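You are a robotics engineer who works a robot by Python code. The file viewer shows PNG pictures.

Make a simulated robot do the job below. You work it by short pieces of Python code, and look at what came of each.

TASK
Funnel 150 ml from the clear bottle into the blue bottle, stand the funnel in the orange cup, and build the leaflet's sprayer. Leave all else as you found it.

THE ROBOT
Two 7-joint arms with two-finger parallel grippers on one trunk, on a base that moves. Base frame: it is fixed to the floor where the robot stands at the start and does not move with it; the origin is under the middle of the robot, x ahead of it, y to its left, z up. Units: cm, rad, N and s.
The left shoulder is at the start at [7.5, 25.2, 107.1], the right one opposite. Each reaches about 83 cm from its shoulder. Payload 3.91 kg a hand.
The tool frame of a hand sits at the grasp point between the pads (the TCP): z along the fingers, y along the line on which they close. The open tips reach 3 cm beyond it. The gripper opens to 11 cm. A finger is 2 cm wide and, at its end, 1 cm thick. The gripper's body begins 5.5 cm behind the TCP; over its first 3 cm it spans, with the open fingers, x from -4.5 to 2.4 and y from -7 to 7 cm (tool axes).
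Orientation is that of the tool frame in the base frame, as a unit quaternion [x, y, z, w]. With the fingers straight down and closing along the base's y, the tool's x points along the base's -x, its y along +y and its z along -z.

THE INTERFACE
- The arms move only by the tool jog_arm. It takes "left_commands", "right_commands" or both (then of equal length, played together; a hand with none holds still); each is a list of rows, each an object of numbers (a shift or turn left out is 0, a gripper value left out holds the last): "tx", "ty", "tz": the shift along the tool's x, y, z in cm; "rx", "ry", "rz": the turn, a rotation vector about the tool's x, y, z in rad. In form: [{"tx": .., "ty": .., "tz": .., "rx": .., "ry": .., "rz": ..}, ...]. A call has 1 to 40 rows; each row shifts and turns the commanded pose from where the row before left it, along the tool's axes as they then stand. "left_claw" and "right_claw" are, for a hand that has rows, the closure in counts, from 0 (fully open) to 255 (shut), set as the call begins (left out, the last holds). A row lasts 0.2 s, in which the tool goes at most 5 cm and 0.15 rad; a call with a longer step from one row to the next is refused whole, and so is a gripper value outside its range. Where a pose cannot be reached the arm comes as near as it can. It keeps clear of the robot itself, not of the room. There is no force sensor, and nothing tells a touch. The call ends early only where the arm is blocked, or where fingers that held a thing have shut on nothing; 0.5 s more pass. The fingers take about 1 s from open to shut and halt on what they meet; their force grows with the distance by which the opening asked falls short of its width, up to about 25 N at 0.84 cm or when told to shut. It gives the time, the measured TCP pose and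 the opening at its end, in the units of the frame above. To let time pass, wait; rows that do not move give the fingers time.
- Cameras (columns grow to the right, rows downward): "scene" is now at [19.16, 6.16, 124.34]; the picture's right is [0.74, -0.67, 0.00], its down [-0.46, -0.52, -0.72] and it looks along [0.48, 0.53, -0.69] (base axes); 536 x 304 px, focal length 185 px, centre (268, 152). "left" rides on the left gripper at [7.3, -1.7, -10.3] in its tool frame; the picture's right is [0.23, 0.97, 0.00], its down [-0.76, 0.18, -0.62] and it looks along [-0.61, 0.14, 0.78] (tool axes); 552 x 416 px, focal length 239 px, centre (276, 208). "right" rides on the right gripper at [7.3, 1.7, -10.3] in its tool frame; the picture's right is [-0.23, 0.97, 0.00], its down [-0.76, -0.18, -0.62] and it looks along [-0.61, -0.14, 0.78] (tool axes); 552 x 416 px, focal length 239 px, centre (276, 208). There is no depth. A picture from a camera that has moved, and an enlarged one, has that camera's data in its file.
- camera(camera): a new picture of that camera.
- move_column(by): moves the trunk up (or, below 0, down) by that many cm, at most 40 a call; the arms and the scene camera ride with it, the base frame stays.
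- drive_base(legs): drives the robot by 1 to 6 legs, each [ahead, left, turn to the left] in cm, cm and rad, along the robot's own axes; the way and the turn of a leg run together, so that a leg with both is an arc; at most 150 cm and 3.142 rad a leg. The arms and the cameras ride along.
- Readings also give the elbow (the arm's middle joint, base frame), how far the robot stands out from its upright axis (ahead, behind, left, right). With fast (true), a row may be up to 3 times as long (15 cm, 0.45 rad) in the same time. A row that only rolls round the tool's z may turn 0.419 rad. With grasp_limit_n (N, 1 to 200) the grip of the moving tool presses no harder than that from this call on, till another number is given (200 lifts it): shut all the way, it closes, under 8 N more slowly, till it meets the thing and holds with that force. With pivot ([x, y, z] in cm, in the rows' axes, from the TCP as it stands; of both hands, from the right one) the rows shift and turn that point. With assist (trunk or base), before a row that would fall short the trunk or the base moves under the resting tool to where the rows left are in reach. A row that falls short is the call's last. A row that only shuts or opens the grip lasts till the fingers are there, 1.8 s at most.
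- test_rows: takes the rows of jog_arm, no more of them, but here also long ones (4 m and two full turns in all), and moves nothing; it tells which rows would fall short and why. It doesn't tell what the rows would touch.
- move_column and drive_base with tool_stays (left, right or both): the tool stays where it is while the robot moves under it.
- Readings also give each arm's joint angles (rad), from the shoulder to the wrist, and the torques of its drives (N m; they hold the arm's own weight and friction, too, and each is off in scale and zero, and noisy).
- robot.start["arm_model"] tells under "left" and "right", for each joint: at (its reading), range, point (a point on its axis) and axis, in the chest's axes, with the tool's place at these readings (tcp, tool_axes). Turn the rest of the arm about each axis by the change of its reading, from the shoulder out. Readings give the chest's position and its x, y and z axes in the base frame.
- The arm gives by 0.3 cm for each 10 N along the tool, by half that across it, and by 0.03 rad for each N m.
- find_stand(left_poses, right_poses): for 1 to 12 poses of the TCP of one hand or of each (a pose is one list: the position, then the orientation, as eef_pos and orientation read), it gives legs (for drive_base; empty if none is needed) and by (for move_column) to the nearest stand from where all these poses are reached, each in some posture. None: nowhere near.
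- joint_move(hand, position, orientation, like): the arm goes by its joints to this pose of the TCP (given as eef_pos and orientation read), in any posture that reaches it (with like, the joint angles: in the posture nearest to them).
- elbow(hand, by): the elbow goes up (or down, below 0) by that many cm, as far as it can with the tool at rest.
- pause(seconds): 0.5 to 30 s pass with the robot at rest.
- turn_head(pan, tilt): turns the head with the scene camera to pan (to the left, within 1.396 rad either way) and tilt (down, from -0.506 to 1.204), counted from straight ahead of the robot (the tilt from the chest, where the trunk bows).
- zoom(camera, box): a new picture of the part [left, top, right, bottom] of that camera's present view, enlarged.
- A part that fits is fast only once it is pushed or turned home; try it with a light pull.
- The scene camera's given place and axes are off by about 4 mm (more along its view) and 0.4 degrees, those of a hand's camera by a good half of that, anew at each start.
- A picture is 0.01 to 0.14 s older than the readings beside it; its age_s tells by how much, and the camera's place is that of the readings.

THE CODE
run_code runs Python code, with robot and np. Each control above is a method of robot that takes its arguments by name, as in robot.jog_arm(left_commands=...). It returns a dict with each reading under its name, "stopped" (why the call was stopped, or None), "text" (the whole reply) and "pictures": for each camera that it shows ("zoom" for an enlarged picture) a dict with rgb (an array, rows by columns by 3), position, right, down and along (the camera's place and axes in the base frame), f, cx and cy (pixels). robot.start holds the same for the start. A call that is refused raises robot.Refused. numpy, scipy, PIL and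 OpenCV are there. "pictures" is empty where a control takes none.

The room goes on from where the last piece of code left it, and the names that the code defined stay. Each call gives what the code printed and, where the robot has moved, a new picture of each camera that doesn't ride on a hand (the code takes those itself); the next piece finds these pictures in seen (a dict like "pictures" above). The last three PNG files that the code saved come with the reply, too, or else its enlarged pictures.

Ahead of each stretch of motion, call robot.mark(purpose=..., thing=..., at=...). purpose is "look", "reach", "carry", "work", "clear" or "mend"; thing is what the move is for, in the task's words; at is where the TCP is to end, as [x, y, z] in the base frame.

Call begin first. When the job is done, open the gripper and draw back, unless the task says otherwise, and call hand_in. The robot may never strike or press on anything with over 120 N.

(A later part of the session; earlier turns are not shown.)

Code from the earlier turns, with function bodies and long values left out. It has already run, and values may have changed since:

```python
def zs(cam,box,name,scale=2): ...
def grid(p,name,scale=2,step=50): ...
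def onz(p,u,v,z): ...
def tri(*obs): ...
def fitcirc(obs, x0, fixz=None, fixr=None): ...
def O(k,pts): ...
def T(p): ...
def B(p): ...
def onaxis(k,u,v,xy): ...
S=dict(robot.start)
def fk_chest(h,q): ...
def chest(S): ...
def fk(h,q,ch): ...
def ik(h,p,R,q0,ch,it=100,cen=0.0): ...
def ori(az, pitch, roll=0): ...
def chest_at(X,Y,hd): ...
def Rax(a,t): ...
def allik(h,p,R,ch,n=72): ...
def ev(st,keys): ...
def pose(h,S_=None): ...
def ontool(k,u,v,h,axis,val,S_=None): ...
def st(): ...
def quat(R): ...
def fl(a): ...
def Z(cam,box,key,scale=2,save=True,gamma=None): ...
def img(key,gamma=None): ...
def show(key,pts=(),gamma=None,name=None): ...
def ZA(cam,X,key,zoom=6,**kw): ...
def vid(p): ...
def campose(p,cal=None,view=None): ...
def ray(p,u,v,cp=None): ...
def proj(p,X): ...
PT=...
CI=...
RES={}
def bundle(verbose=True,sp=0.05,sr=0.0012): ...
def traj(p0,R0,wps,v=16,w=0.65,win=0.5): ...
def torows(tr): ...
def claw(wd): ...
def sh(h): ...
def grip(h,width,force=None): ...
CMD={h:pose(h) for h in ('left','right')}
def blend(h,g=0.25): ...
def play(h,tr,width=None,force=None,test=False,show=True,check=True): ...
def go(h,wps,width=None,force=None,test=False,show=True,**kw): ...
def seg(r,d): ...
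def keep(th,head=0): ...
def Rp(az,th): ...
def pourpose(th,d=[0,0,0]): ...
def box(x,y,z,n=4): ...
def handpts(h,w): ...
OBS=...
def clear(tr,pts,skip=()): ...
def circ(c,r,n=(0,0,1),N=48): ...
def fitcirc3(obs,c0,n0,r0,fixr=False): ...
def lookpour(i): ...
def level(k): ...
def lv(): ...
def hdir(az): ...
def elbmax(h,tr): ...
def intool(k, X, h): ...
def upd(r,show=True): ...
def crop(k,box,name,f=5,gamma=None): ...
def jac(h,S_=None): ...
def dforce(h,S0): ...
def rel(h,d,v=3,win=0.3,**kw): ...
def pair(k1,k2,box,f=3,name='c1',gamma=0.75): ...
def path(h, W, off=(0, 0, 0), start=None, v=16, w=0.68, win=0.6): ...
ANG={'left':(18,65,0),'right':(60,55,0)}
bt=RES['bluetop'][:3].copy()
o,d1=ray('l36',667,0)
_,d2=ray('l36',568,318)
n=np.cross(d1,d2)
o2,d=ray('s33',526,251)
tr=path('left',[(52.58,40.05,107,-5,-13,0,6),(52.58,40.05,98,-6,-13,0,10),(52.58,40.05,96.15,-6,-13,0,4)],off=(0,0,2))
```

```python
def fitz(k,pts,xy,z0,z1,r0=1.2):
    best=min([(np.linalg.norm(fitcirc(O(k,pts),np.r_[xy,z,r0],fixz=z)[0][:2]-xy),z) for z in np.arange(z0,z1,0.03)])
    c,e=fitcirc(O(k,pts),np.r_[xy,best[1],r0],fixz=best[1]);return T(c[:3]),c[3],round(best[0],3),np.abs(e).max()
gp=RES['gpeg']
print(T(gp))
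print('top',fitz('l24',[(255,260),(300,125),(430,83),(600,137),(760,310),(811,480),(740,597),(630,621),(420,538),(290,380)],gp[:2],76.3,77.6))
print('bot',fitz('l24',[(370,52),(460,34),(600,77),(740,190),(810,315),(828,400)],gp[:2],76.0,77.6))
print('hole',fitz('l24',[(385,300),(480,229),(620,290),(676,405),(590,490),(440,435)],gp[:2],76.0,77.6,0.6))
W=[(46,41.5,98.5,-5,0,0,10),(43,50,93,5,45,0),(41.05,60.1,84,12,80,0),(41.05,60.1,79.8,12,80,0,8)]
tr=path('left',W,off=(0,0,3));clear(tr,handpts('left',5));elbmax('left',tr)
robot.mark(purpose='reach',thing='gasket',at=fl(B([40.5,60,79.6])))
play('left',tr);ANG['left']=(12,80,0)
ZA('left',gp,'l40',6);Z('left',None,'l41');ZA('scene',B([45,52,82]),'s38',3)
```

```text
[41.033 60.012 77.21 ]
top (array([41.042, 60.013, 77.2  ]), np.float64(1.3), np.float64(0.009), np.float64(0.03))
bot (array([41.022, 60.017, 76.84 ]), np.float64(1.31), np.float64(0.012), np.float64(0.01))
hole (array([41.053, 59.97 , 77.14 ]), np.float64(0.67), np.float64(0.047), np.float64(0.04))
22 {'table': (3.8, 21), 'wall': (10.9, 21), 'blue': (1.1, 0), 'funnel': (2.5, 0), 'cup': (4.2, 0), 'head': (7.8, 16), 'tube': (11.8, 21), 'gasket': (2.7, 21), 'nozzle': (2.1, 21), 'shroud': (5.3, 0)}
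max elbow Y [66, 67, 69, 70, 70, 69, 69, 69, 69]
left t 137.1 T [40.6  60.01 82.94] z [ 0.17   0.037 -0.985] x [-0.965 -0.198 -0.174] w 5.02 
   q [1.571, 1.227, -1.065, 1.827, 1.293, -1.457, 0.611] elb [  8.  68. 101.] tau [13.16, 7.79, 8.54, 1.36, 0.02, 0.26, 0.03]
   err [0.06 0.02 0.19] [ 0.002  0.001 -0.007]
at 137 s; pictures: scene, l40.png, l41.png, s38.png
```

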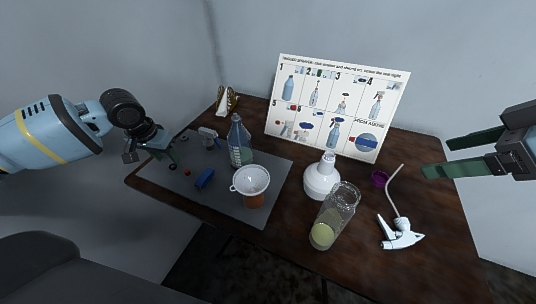

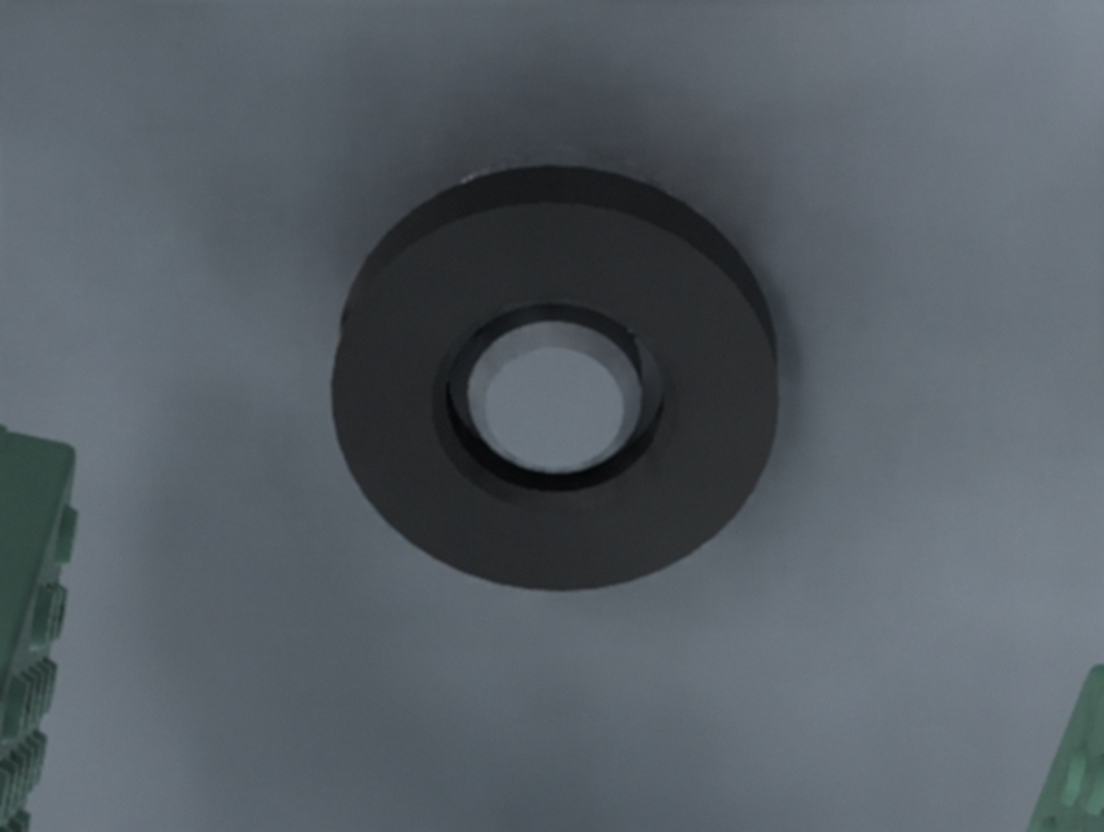

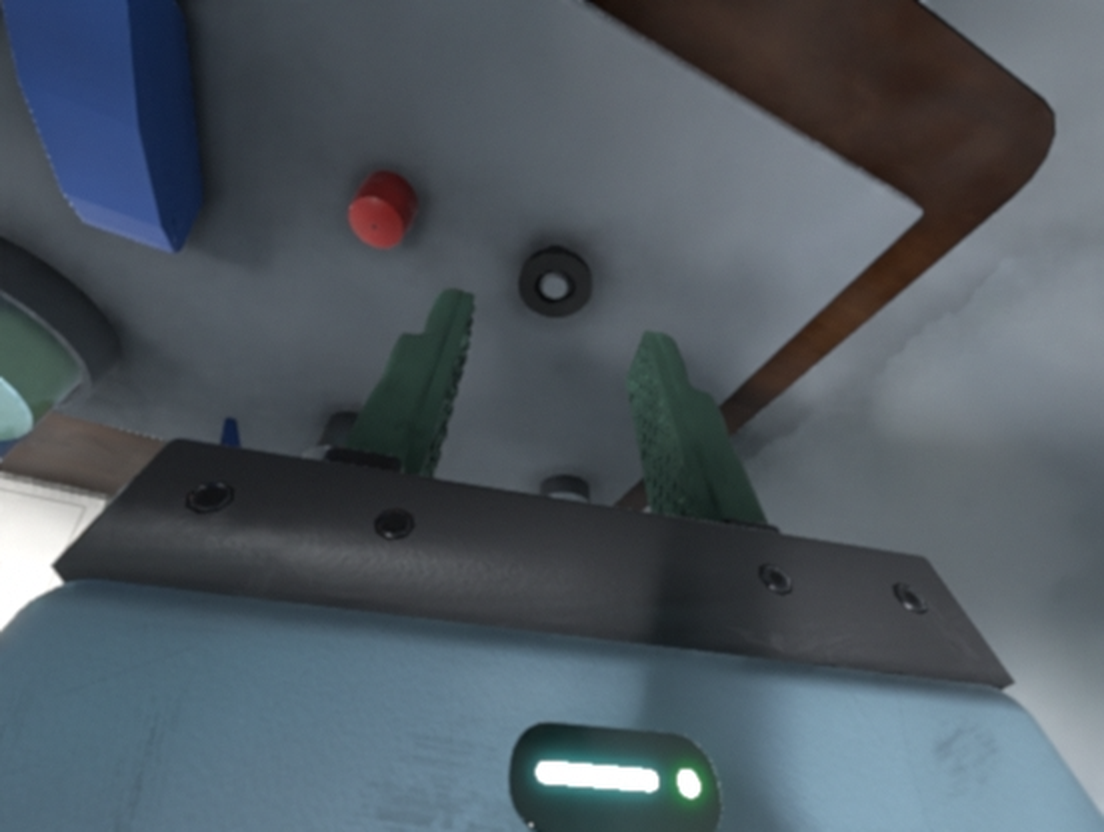

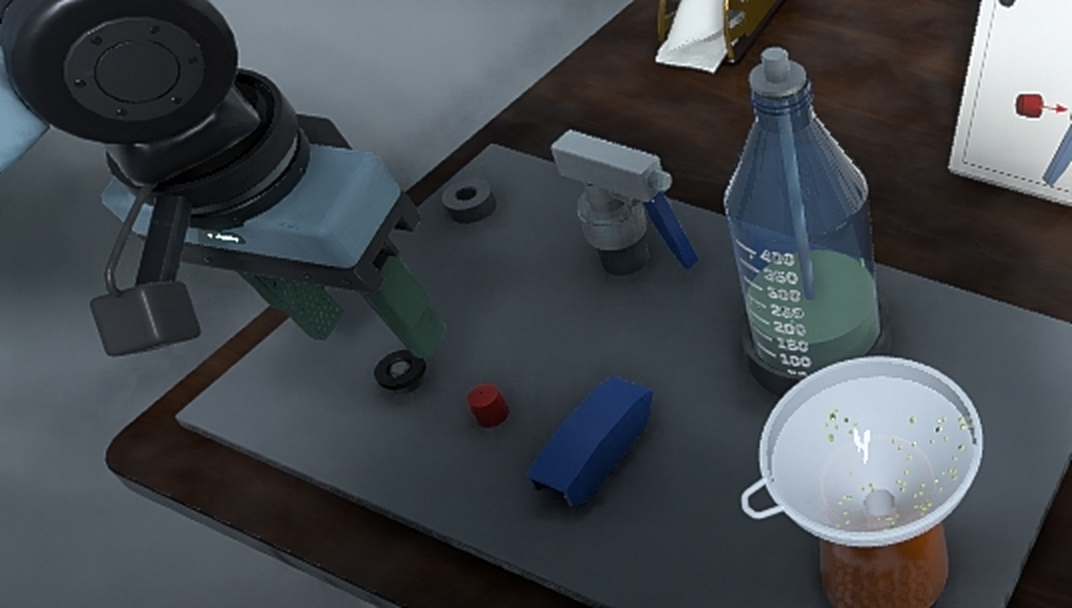

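```python
ZA('left',RES['nozzle']-[0,0,1],'l42',6);Z('left',[0,0,180,136],'l43');ZA('scene',B([41.3,48.5,77.5]),'s39',6,gamma=0.75)
PT['gpeg']+=[('l40',555,408),('s38',398,368)];PT['matNL']+=[('l41',922,213),('s38',176,415)];PT['nozzle']+=[('l41',374,227),('s38',482,392),('s25',905,437),('l22',105,6)];PT['sh1']+=[('l41',173,252),('s38',610,376)];PT['matFL']+=[('s38',492,143)]
PT['gpeg']+=[('s25',740,386)];PT['matNL']+=[('s25',294,483)]
bundle(False,sp=0.09,sr=0.004)
for n in ['gpeg','nozzle','matNL','bluetop']: print(n,T(RES[n][:3]))
gT=intool('l40',RES['gpeg'],'left');print(gT)
print('top',fitz('l40',[(332,385),(400,262),(550,202),(700,252),(778,390),(700,546),(560,590),(400,535)],RES['gpeg'][:2],76.3,77.6))
pc,Rc=CMD['left'];print(T(pc+Rc@gT))
```

```text
cost 58.866484592719104 n 462
scene [ 0.557 -0.196 -0.492] [-0.064 -0.418 -0.409]
left [0.138 0.033 0.291] [ 0.013 -0.218 -0.036]
right [-0.131  0.059  0.236] [0.104 0.034 0.075]
outl [('funnel', 'l7', 2.5), ('cleartop', 's11', 3.3)] [ 1.9  0.2  0.8  1.4  0.   0.5 -0.6  0.2  0.2 -0.8  0.9  0.3  0.  -0.3
  0.  -0.2 -0.4  0.2 -0.1  0.5  0.1 -0.5  0.1 -0.  -0.5  0.4 -0.1  0.2
  0.3 -0.2  0.1  0.7 -0.3 -0.1 -1.   0.7 -0.1 -0.5 -0.1  0.6  0.5  0.2
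 -0.4 -0.3  0.1 -0.3  0.7  0.2  0.3  0.  -0.2]
gpeg [41.022 60.038 77.26 ]
nozzle [41.056 54.05  78.007]
matNL [34.065 69.817 76.078]
bluetop [52.691 40.133 94.454]
[ 0.576 -0.012  5.628]
top (array([41.029, 60.046, 77.26 ]), np.float64(1.29), np.float64(0.01), np.float64(0.02))
[40.944 60.065 77.112]
at 137 s; pictures: l42.png, l43.png, s39.png
```

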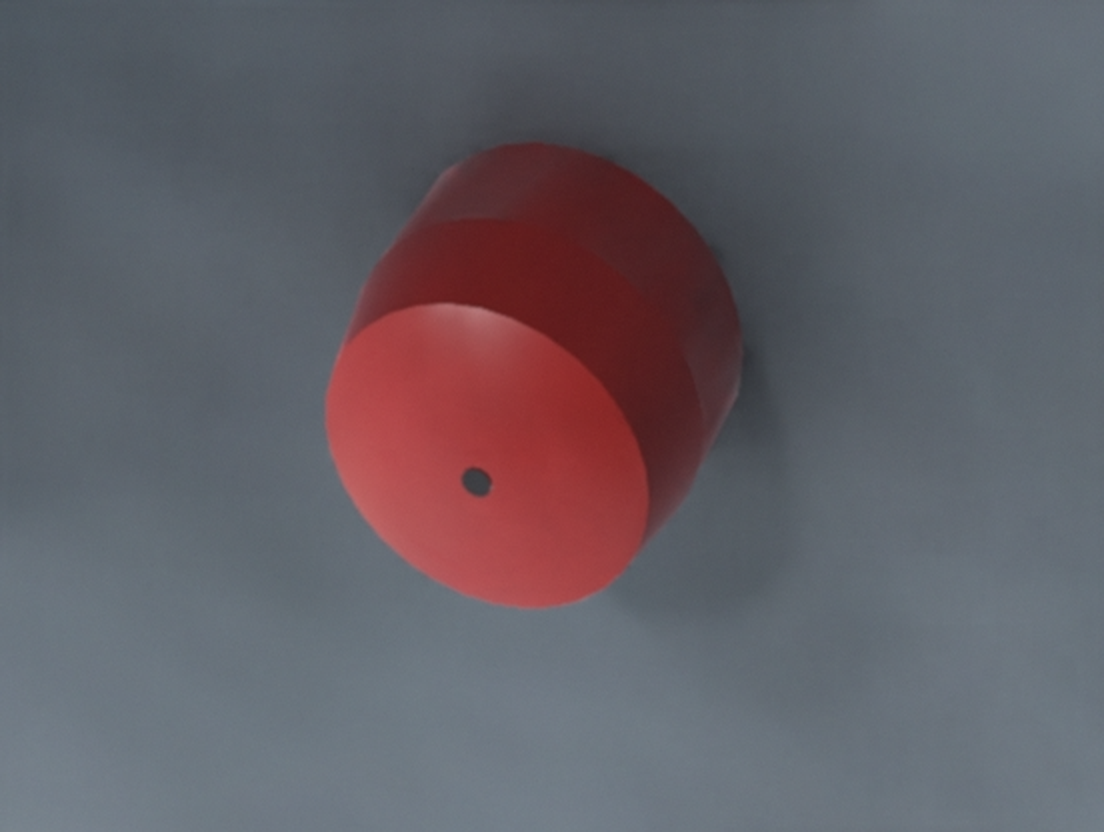

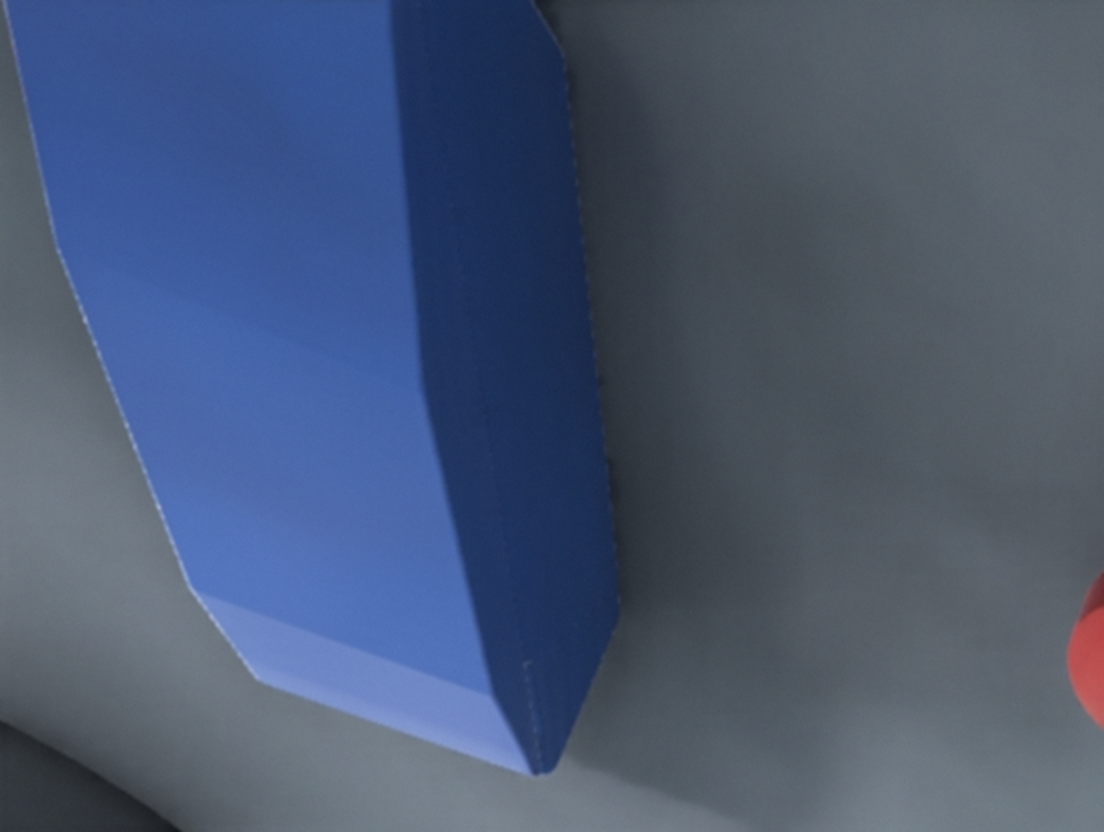

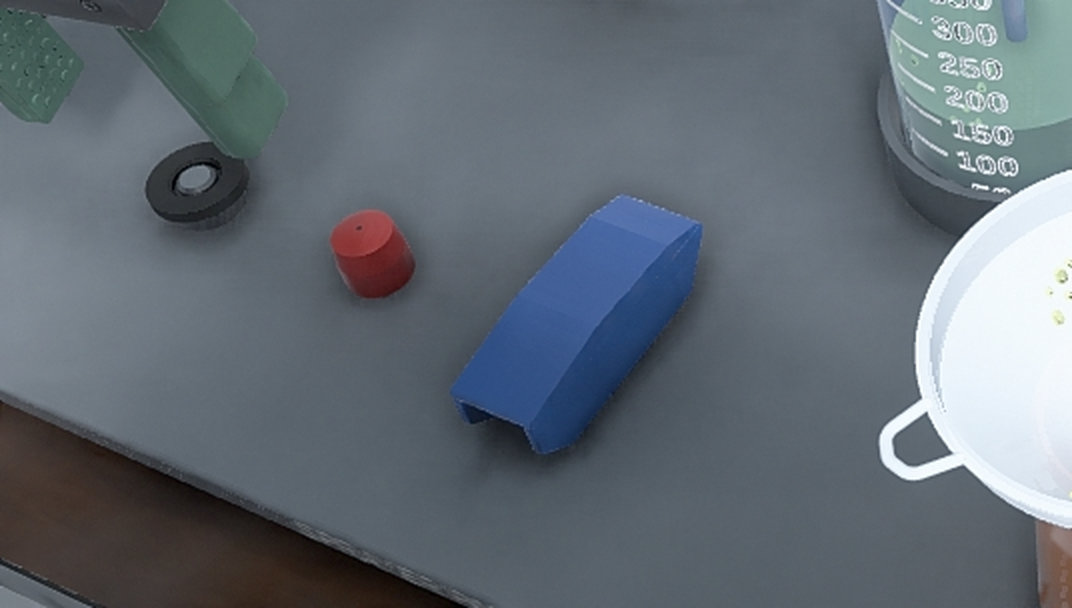

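```python
g=T(pc+Rc@gT)
tr=path('left',[(g[0]+0.04,g[1],g[2]-0.52,12,80,0,4)],off=(0,0,3),win=0.4)
play('left',tr,width=4)
GB=[226,130,336,213]
Z('left',GB,'l44',save=False)
grip('left',0,15)
Z('left',GB,'l45')
gkT=CMD['left'][1].T@(B(g)-CMD['left'][0])
stub=tri(('s36',530,290),('l39',505,556));print(T(stub[0]),stub[1])
W=[(g[0],g[1],g[2]+2.5,12,80,0,5),(45,52,97,0,80,0),(52.7,40.2,99.5,-15,80,0),(52.7,40.2,97.2,-15,80,0,5)]
tr=path('left',W,off=gkT);clear(tr,handpts('left',2.6))
if 2.1<S['left_grip_width']<2.8:
    robot.mark(purpose='carry',thing='gasket',at=fl(tr[-1][0]-[0,0,2]))
    play('left',tr);ANG['left']=(-15,80,0)
    Z('left',[226,118,336,201],'l46');ZA('scene',bt+[0,0,2],'s40',6)
```

```text
left t 138.7 T [40.58 60.16 79.65] z [ 0.17   0.037 -0.985] x [-0.965 -0.198 -0.174] w 4.06 
   q [1.513, 1.216, -1.084, 1.805, 1.253, -1.389, 0.609] elb [  8.  68. 101.] tau [13.05, 7.92, 8.53, 1.52, 0.0, 0.24, 0.05]
   err [0.11 0.21 0.1 ] [ 0.002  0.001 -0.007]
left t 139.7 T [40.59 60.14 79.66] z [ 0.17   0.035 -0.985] x [-0.965 -0.196 -0.173] w 2.49 
   q [1.513, 1.216, -1.082, 1.805, 1.255, -1.388, 0.607] elb [  8.  69. 100.] tau [12.78, 9.59, 8.64, 0.81, -0.17, 0.0, 0.02]
[52.683 40.18  96.04 ] [0.02, 0.02]
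20 {'table': (0.6, 0), 'wall': (10.9, 0), 'blue': (2.1, 19), 'head': (7.0, 7), 'tube': (11.6, 0), 'gasket': (-0.2, 0), 'nozzle': (1.8, 0), 'shroud': (5.8, 1)}
left t 143.7 T [52.36 40.41 99.66] z [ 0.162 -0.044 -0.986] x [-0.951  0.261 -0.167] w 2.48 
   q [2.091, 0.63, -1.176, 1.522, 1.445, -1.792, 0.438] elb [ 26.  58. 107.] tau [19.82, 1.16, 8.2, 0.7, 0.14, 0.19, 0.03]
   err [0.13 0.1  0.03] [ 0.003  0.006 -0.006]
at 144 s; pictures: scene, l45.png, l46.png, s40.png
```

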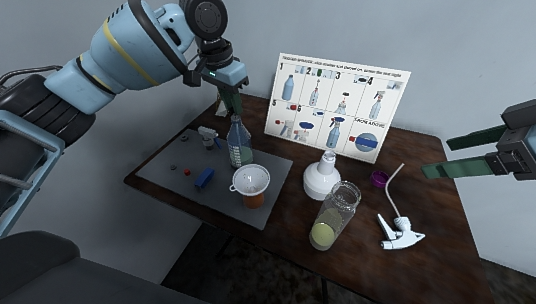

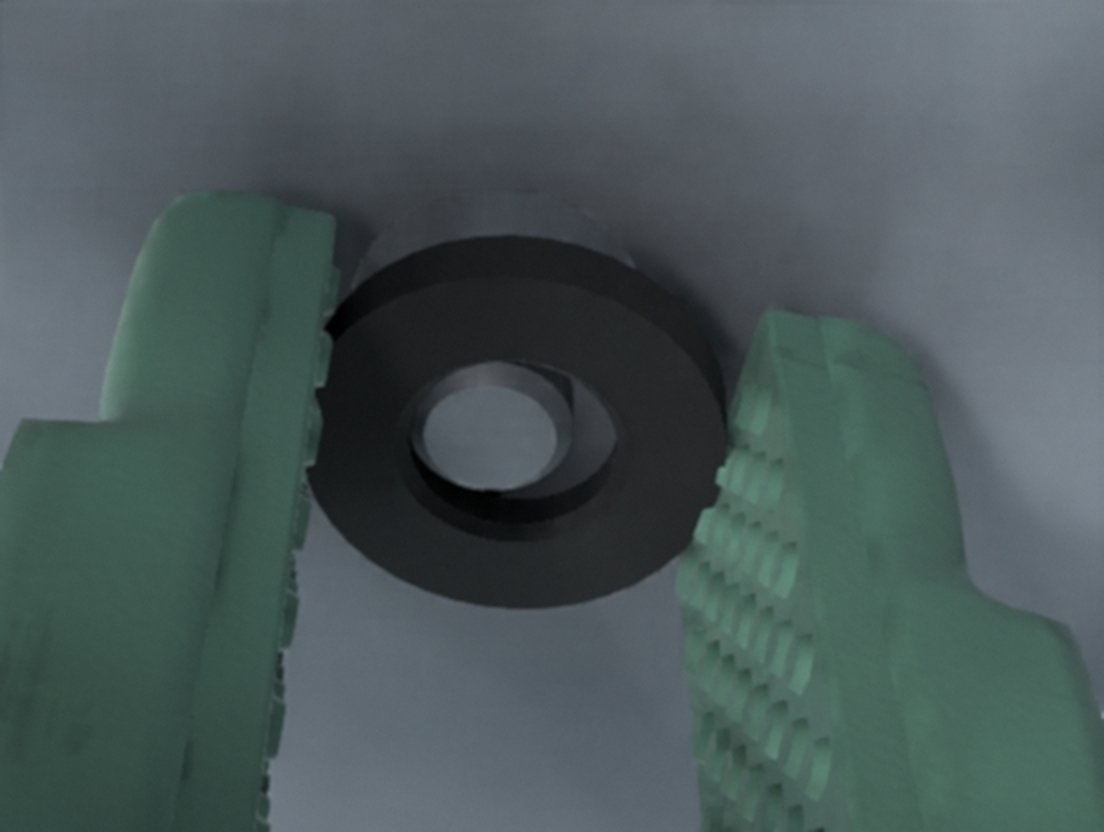

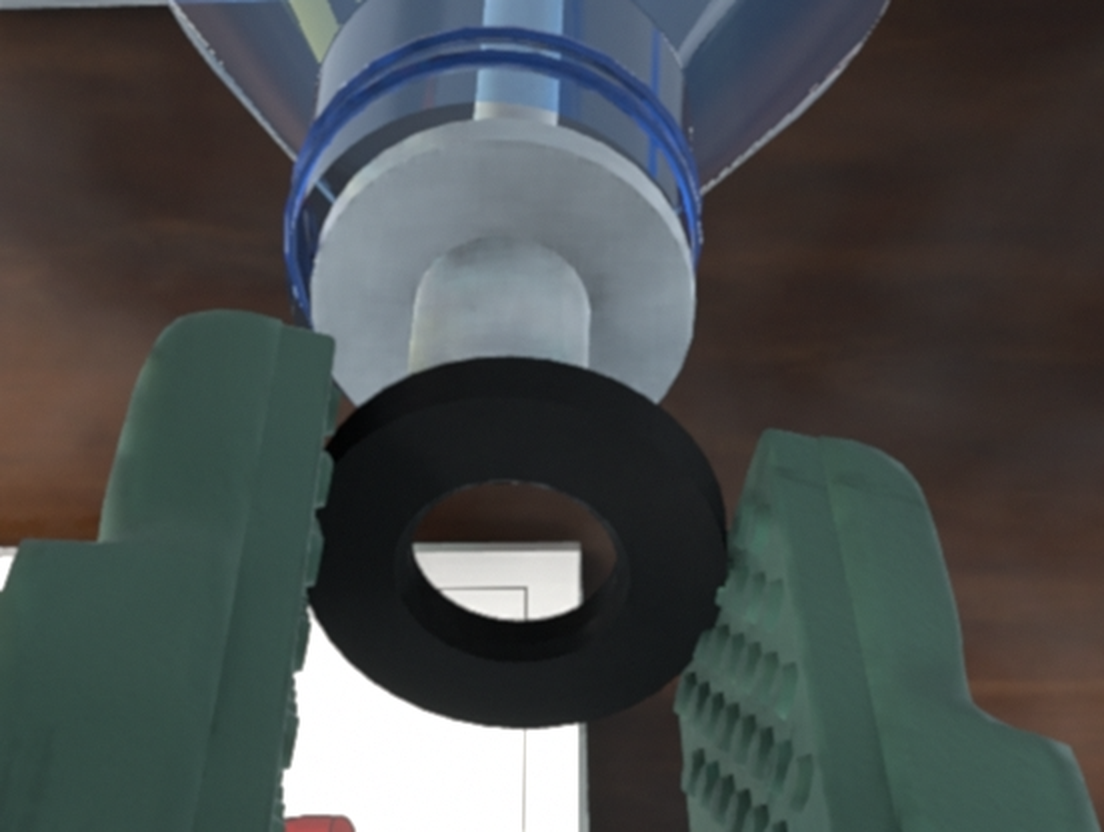

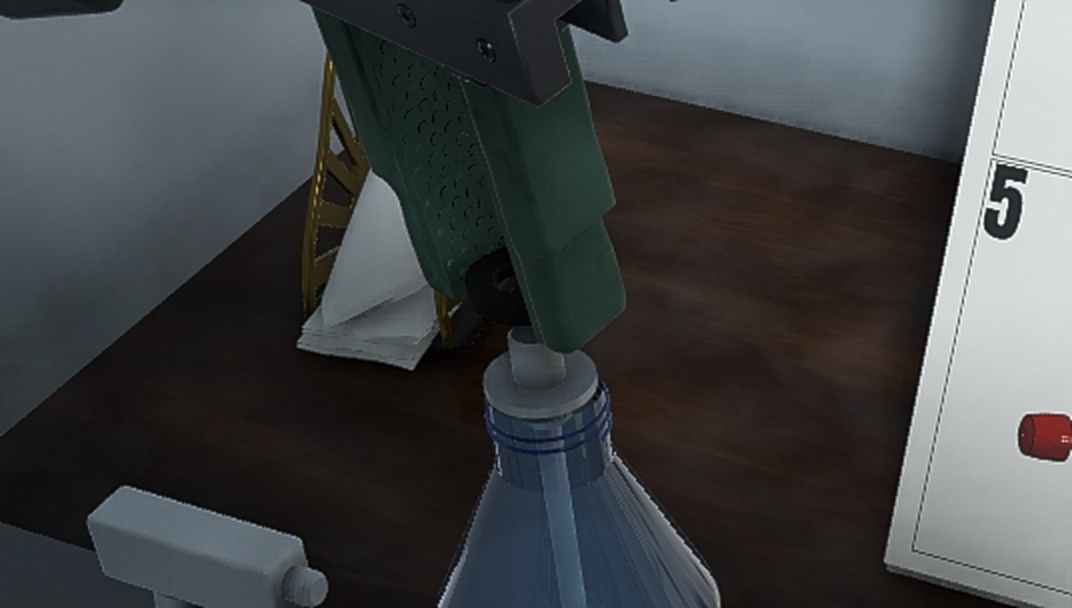

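```python
crop('s40',(440,230,640,450),'c1',4,0.5)
fl_=O('l46',[(311,300),(318,260),(345,206),(400,160),(500,139),(600,167),(660,218),(694,305),(683,365),(657,403),(353,403),(326,362)])
fs_=O('s40',[(483,379),(492,363),(596,375),(586,357),(540,407),(510,403),(575,398)])
gl_=O('l46',[(400,425),(500,397),(600,409),(680,460),(725,555),(660,692),(580,723),(520,727),(430,712),(350,665),(310,600)])
gs_=O('s40',[(465,282),(474,263),(495,251)])
for n,a,b,r in (('flange',fl_,fs_,1.3),('gasket',gl_,gs_,1.29)):
    for ob,fr_ in ((a,r),(a+b,None)):
        c,e=fitcirc(ob,np.r_[bt[:2],96,1.3],fixr=fr_);print(n,T(c[:3]),c[3],e)
print(fitcirc(O('l46',[(415,300),(440,258),(500,236),(560,256),(591,315)]),np.r_[bt[:2],94.7,.6],fixz=94.7))
```

```text
flange [52.75  40.207 94.59 ] 1.3 [-0.   -0.01  0.    0.02  0.01 -0.01 -0.01  0.    0.01 -0.    0.   -0.  ]
flange [52.619 40.215 94.8  ] 1.27 [-0.   -0.01  0.01  0.03  0.03  0.01  0.01  0.02  0.02  0.   -0.   -0.01
 -0.02 -0.03  0.03 -0.03 -0.03 -0.07 -0.01]
gasket [52.763 40.409 97.29 ] 1.29 [-0.02  0.01  0.02  0.   -0.03  0.02  0.   -0.01 -0.    0.01 -0.  ]
gasket [52.841 40.392 97.21 ] 1.3 [-0.01  0.01  0.03  0.01 -0.02  0.02  0.   -0.01 -0.    0.01 -0.   -0.03
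  0.01  0.02]
(array([43.13, 50.32, 94.7 ,  0.6 ]), array([ 0., -0.,  0., -0., -0.]))
at 144 s; pictures: c1.png
```

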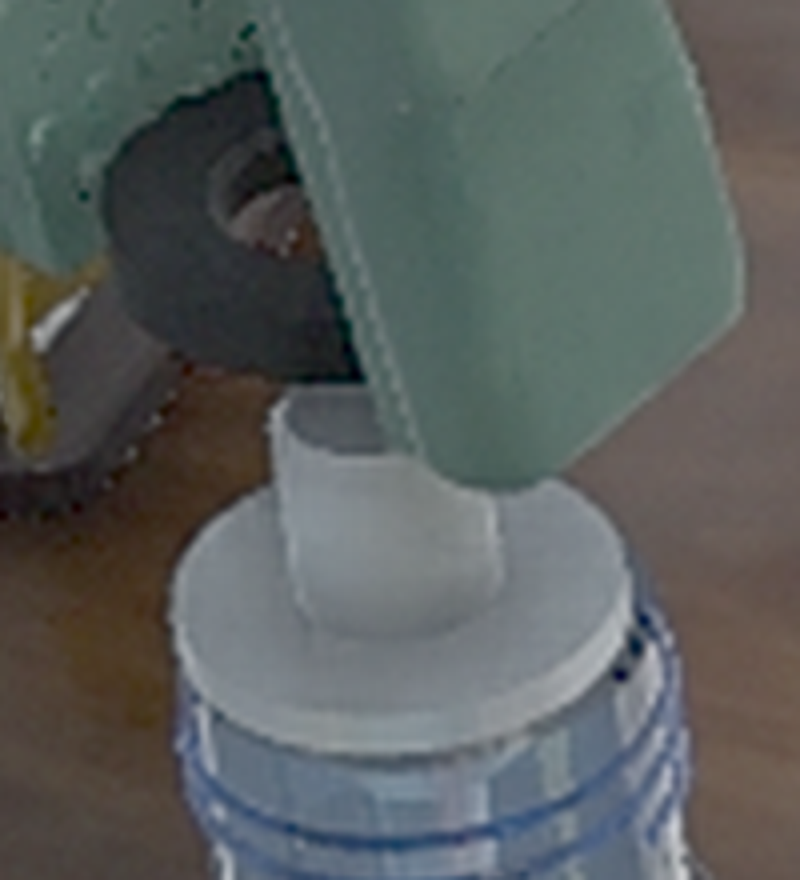

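```python
S0=dict(S)
p,R=CMD['left']
go('left',[(p+B([-0.09,-0.18,-0.4]),R,2),(p+B([-0.09,-0.18,-1.4]),R,2)],win=0.3)
F=dforce('left',S0);print(F)
Z('left',[226,118,336,201],'l47')
if F[2]>-2.5:
    rel('left',[0,0,-0.7],v=2);print(dforce('left',S0))
Z('left',[226,118,336,201],'l48');ZA('scene',bt+[0,0,2],'s41',6,save=False);crop('s41',(440,250,640,470),'c1',4,0.5)
```

```text
left t 145.2 T [52.27 40.27 98.22] z [ 0.161 -0.045 -0.986] x [-0.951  0.259 -0.168] w 2.48 
   q [2.065, 0.635, -1.182, 1.541, 1.431, -1.773, 0.449] elb [ 26.  58. 107.] tau [19.75, 1.54, 8.09, 0.97, 0.01, 0.22, 0.06]
   err [ 0.13  0.13 -0.01] [ 0.     0.006 -0.004]
[ 0.469  0.26  -0.209]
left t 146.4 T [52.09 40.26 97.85] z [ 0.162 -0.043 -0.986] x [-0.951  0.259 -0.167] w 2.48 
   q [2.054, 0.642, -1.183, 1.553, 1.426, -1.765, 0.452] elb [ 26.  58. 106.] tau [18.73, 1.06, 7.68, 0.53, 0.12, 0.13, 0.06]
   err [-0.06  0.12  0.32] [ 0.002  0.006 -0.004]
[ 0.159  0.174 -1.909]
at 146 s; pictures: scene, l47.png, l48.png, c1.png
```

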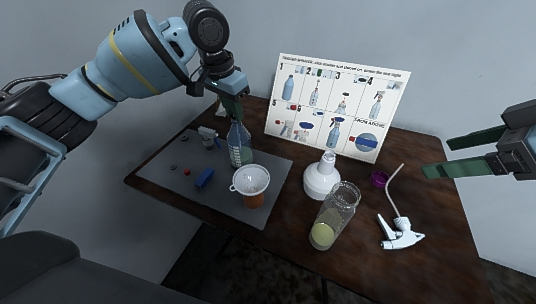

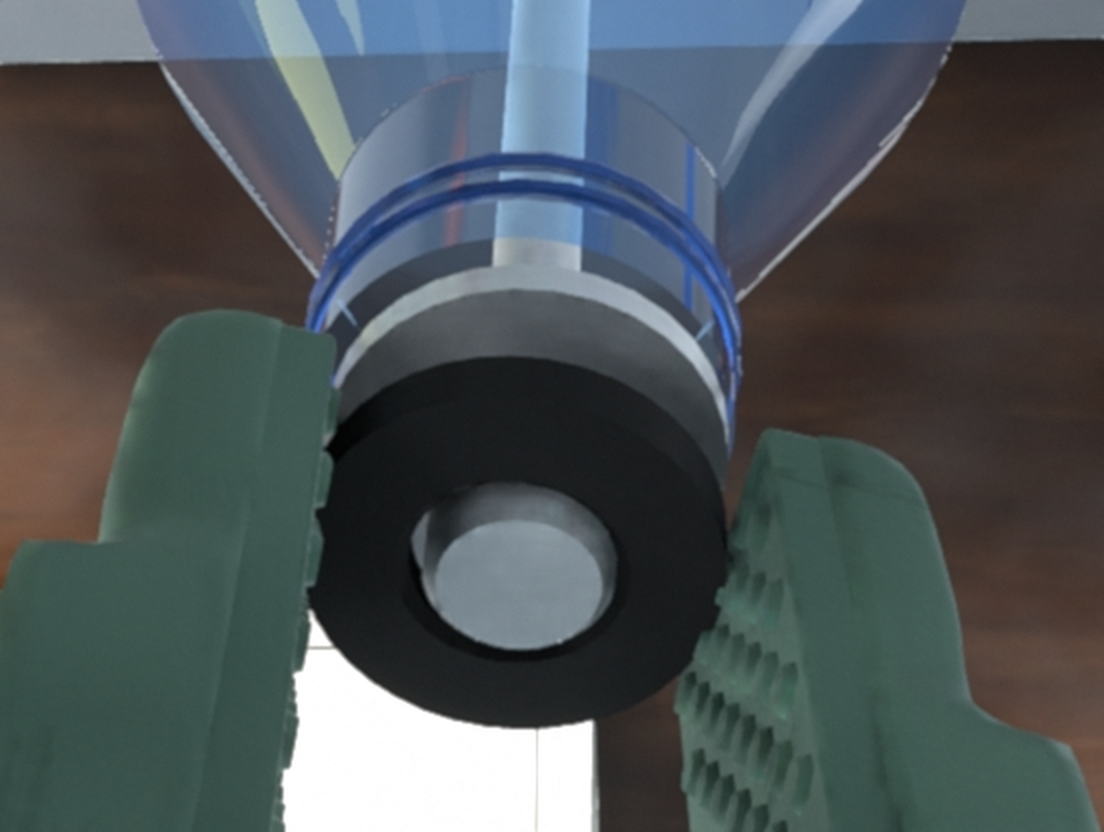

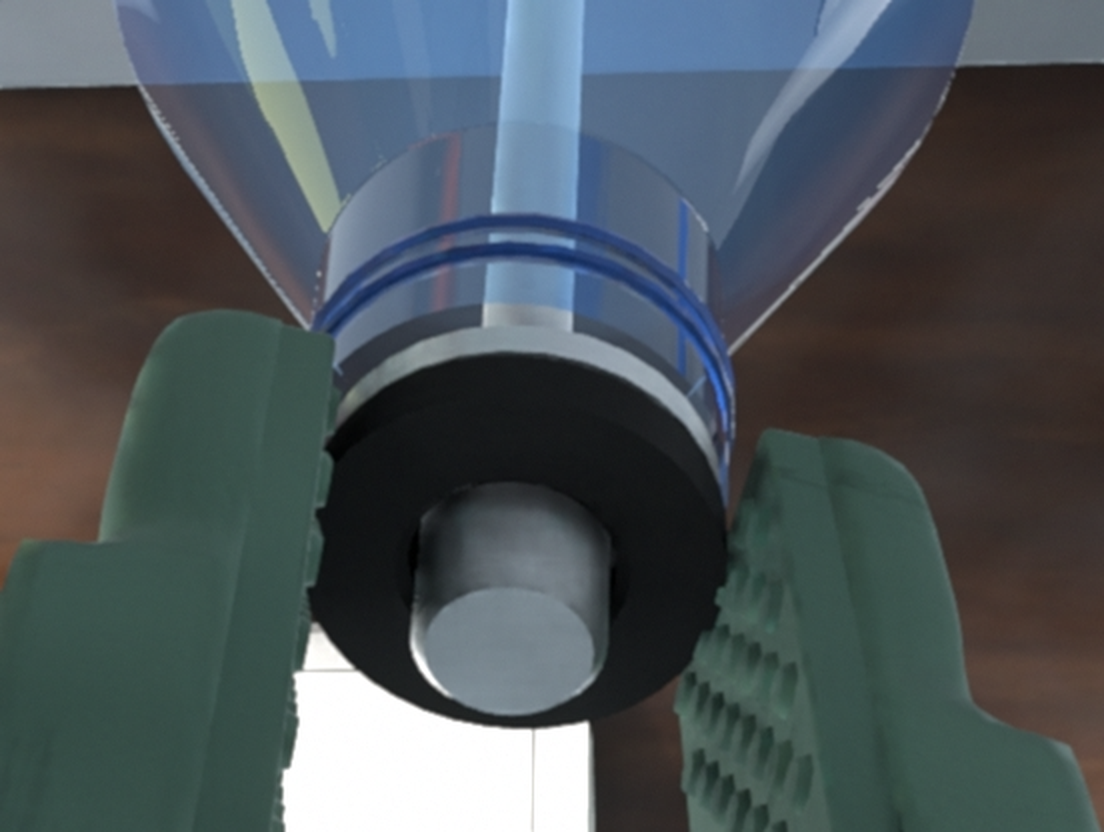

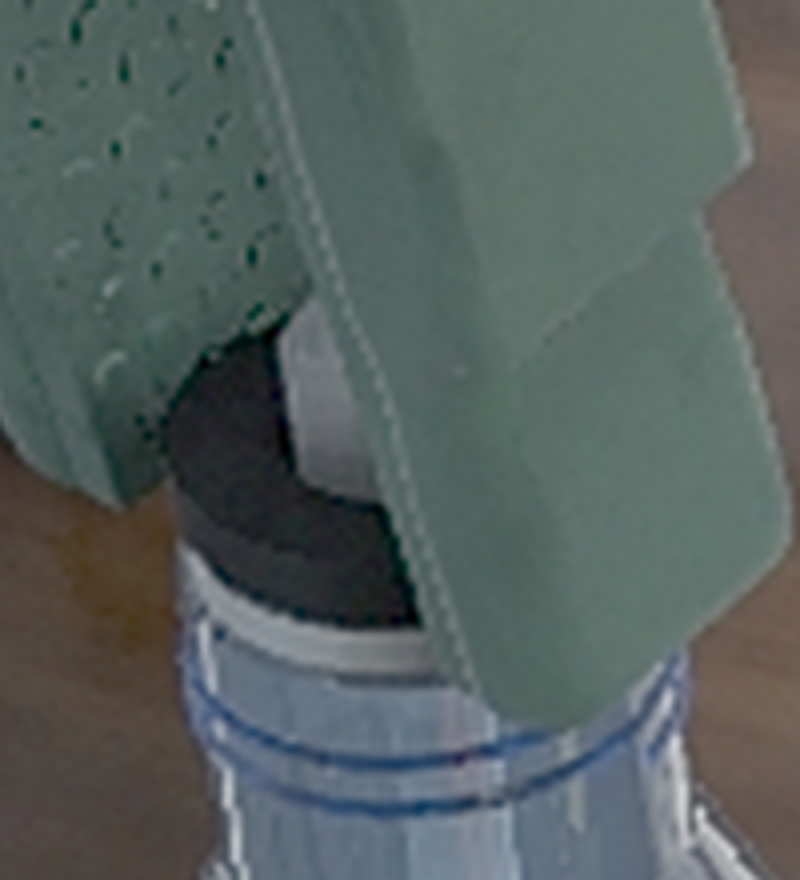

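```python
robot.mark(purpose='clear',thing='gasket',at=fl(CMD['left'][0]+[0,0,4]))
grip('left',5,200)
PT['hd1']+=[('l34',598,160),('s29',734,236),('s40',87,520)];PT['hd2']+=[('l34',585,66),('s29',771,201),('s40',123,485)];PT['hd4']+=[('s29',950,255),('s40',303,539)];PT['hd3']+=[('s29',915,294),('s40',267,579)]
PT['hd5']=[('l34',1012,560),('s29',926,349),('s17',218,101)]
PT['hd6']=[('l34',441,305),('s29',750,290),('s17',45,47)]
PT['trig']=[('l34',698,787),('s29',1014,479),('s17',306,232)]
PT['stubtip']=[('s29',963,304),('l1',308,743),('s17',255,57),('l16',719,178)]
CI['collarB']=(O('l34',[(239,495),(250,548),(290,604),(350,650),(410,672),(450,671)])+O('s29',[(808,430),(830,441),(860,443),(895,433),(922,410)]),np.r_[B([54.2,54.7,78.4]),1.8])
CI['collarT']=(O('l34',[(338,400),(352,455),(410,522),(480,570),(550,591),(595,585)])+O('s29',[(788,376),(835,394),(880,385)]),np.r_[B([54.2,54.7,80.4]),1.8])
CI['stand']=(O('l34',[(163,608),(180,660),(230,711),(290,732),(320,728)])+O('s29',[(870,493),(840,482),(910,482)]),np.r_[B([54.2,54.7,76]),1.4])
bundle(False,sp=0.09,sr=0.004)
for n in ['hd1','hd2','hd3','hd4','hd5','hd6','trig','stubtip','collarB','collarT','stand','bluetop']: print(n,T(RES[n][:3]),RES[n][3:])
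Z('left',[226,118,336,201],'l49')
```

```text
left t 146.9 T [52.16 40.33 97.65] z [ 0.162 -0.044 -0.986] x [-0.951  0.261 -0.167] w 4.96 
   q [2.053, 0.642, -1.183, 1.555, 1.424, -1.765, 0.452] elb [ 26.  59. 106.] tau [19.48, 1.57, 8.3, 0.7, 0.1, 0.19, 0.06]
cost 66.61160774760202 n 535
scene [ 0.528 -0.201 -0.502] [-0.063 -0.395 -0.427]
left [0.126 0.025 0.28 ] [-0.016 -0.187 -0.06 ]
right [-0.131  0.059  0.236] [0.104 0.034 0.074]
outl [('funnel', 'l7', 2.5), ('cleartop', 's11', 3.3)] [ 2.   0.2  0.8  1.5  0.   0.6 -0.6  0.3  0.3 -0.8  0.9  0.3  0.1 -0.3
 -0.  -0.1 -0.4  0.2  0.   0.5  0.2 -0.3  0.1  0.  -1.1  0.1 -0.4  0.2
  0.3 -0.2  0.1  0.7 -0.3 -0.1 -1.   0.7 -0.1 -0.5 -0.1  0.5  0.5  0.2
 -0.4 -0.3  0.1 -0.3  0.7  0.2  0.3  0.  -0.2]
hd1 [53.193 56.754 84.86 ] []
hd2 [54.887 56.764 84.888] []
hd3 [53.174 50.652 84.868] []
hd4 [54.874 50.628 84.948] []
hd5 [53.157 50.774 82.878] []
hd6 [53.142 56.794 82.845] []
trig [53.71  49.345 77.665] []
stubtip [53.862 49.698 84.273] []
collarB [54.023 54.653 78.565] [1.783]
collarT [54.022 54.649 80.606] [1.798]
stand [53.973 54.654 76.148] [1.421]
bluetop [52.667 40.133 94.471] [1.378]
at 147 s; pictures: scene, l49.png
```

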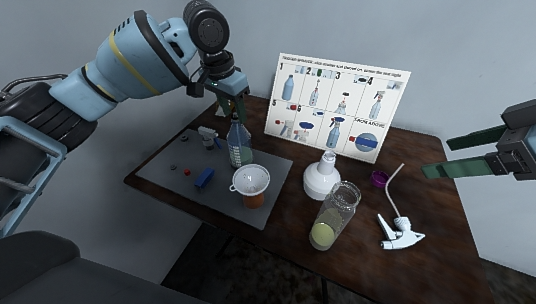

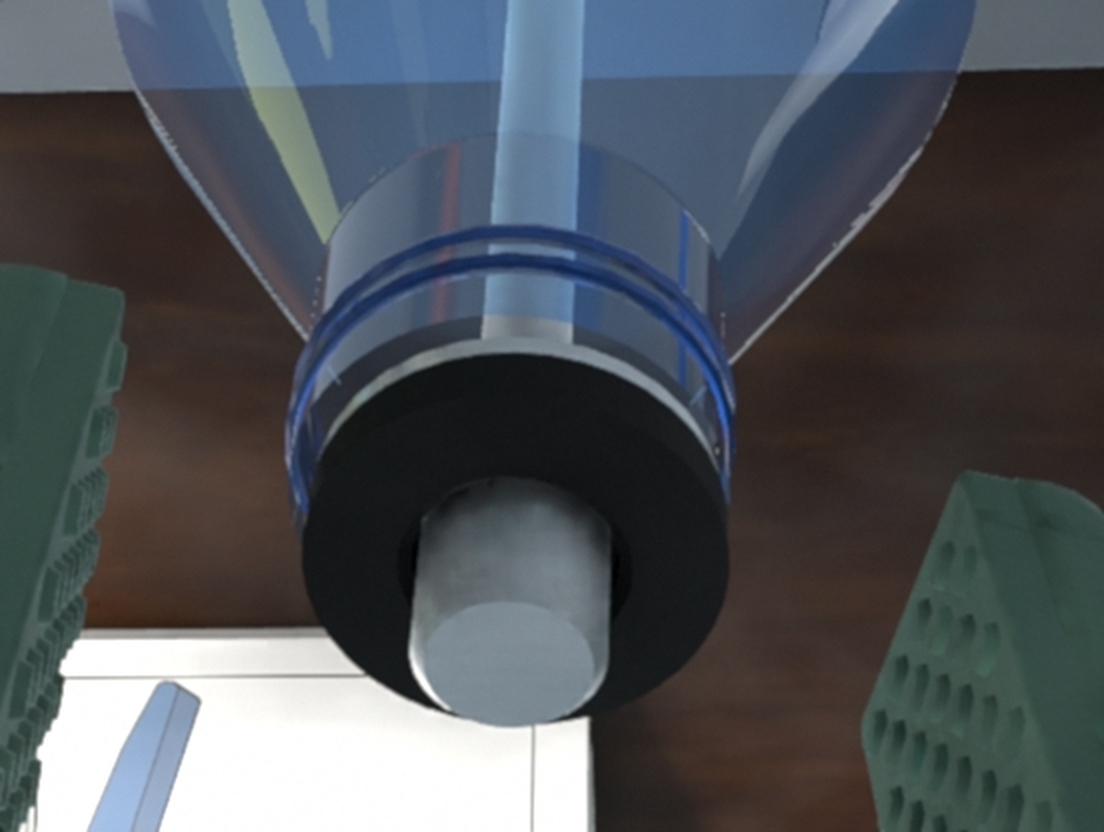

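```python
OBS['blue']=[(52.7,40.15,3.75,88.5),(52.7,40.15,2.8,91),(52.7,40.15,1.5,95.1),(52.7,40.15,0.7,96.1)]
OBS['gasket']=[(41.03,60.05,1.0,77.2)]
hx=T(RES['collarB'][:3])
W=[(52.7,40.3,99,-15,80,0,8),(54,53,97,60,88,0),(hx[0]-0.1,hx[1]-0.1,91,90,90,0),(hx[0]-0.1,hx[1]-0.1,86.5,90,90,0,8)]
tr=path('left',W,off=(0,0,3));clear(tr,handpts('left',5))
robot.mark(purpose='reach',thing='sprayer head',at=fl(B([hx[0],hx[1],86])))
play('left',tr);ANG['left']=(90,90,0)
Z('left',None,'l50');ZA('left',B([54,53,83]),'l51',3);ZA('scene',B([54,53,84]),'s42',5,gamma=0.7)
```

```text
24 {'table': (10.7, 23), 'blue': (0.9, 1), 'funnel': (10.2, 0), 'head': (1.8, 23), 'nozzle': (11.9, 23), 'shroud': (10.7, 23)}
left t 152.0 T [53.95 54.74 89.68] z [-0.004  0.002 -1.   ] x [-0.005 -1.    -0.002] w 4.96 
   q [2.039, 0.724, -1.368, 1.166, 1.452, -1.686, 1.847] elb [ 24.  60. 106.] tau [20.37, 0.9, 7.61, 0.77, 0.09, 0.11, 0.06]
   err [0.02 0.18 0.18] [ 0.002  0.004 -0.005]
at 152 s; pictures: scene, l50.png, l51.png, s42.png
```

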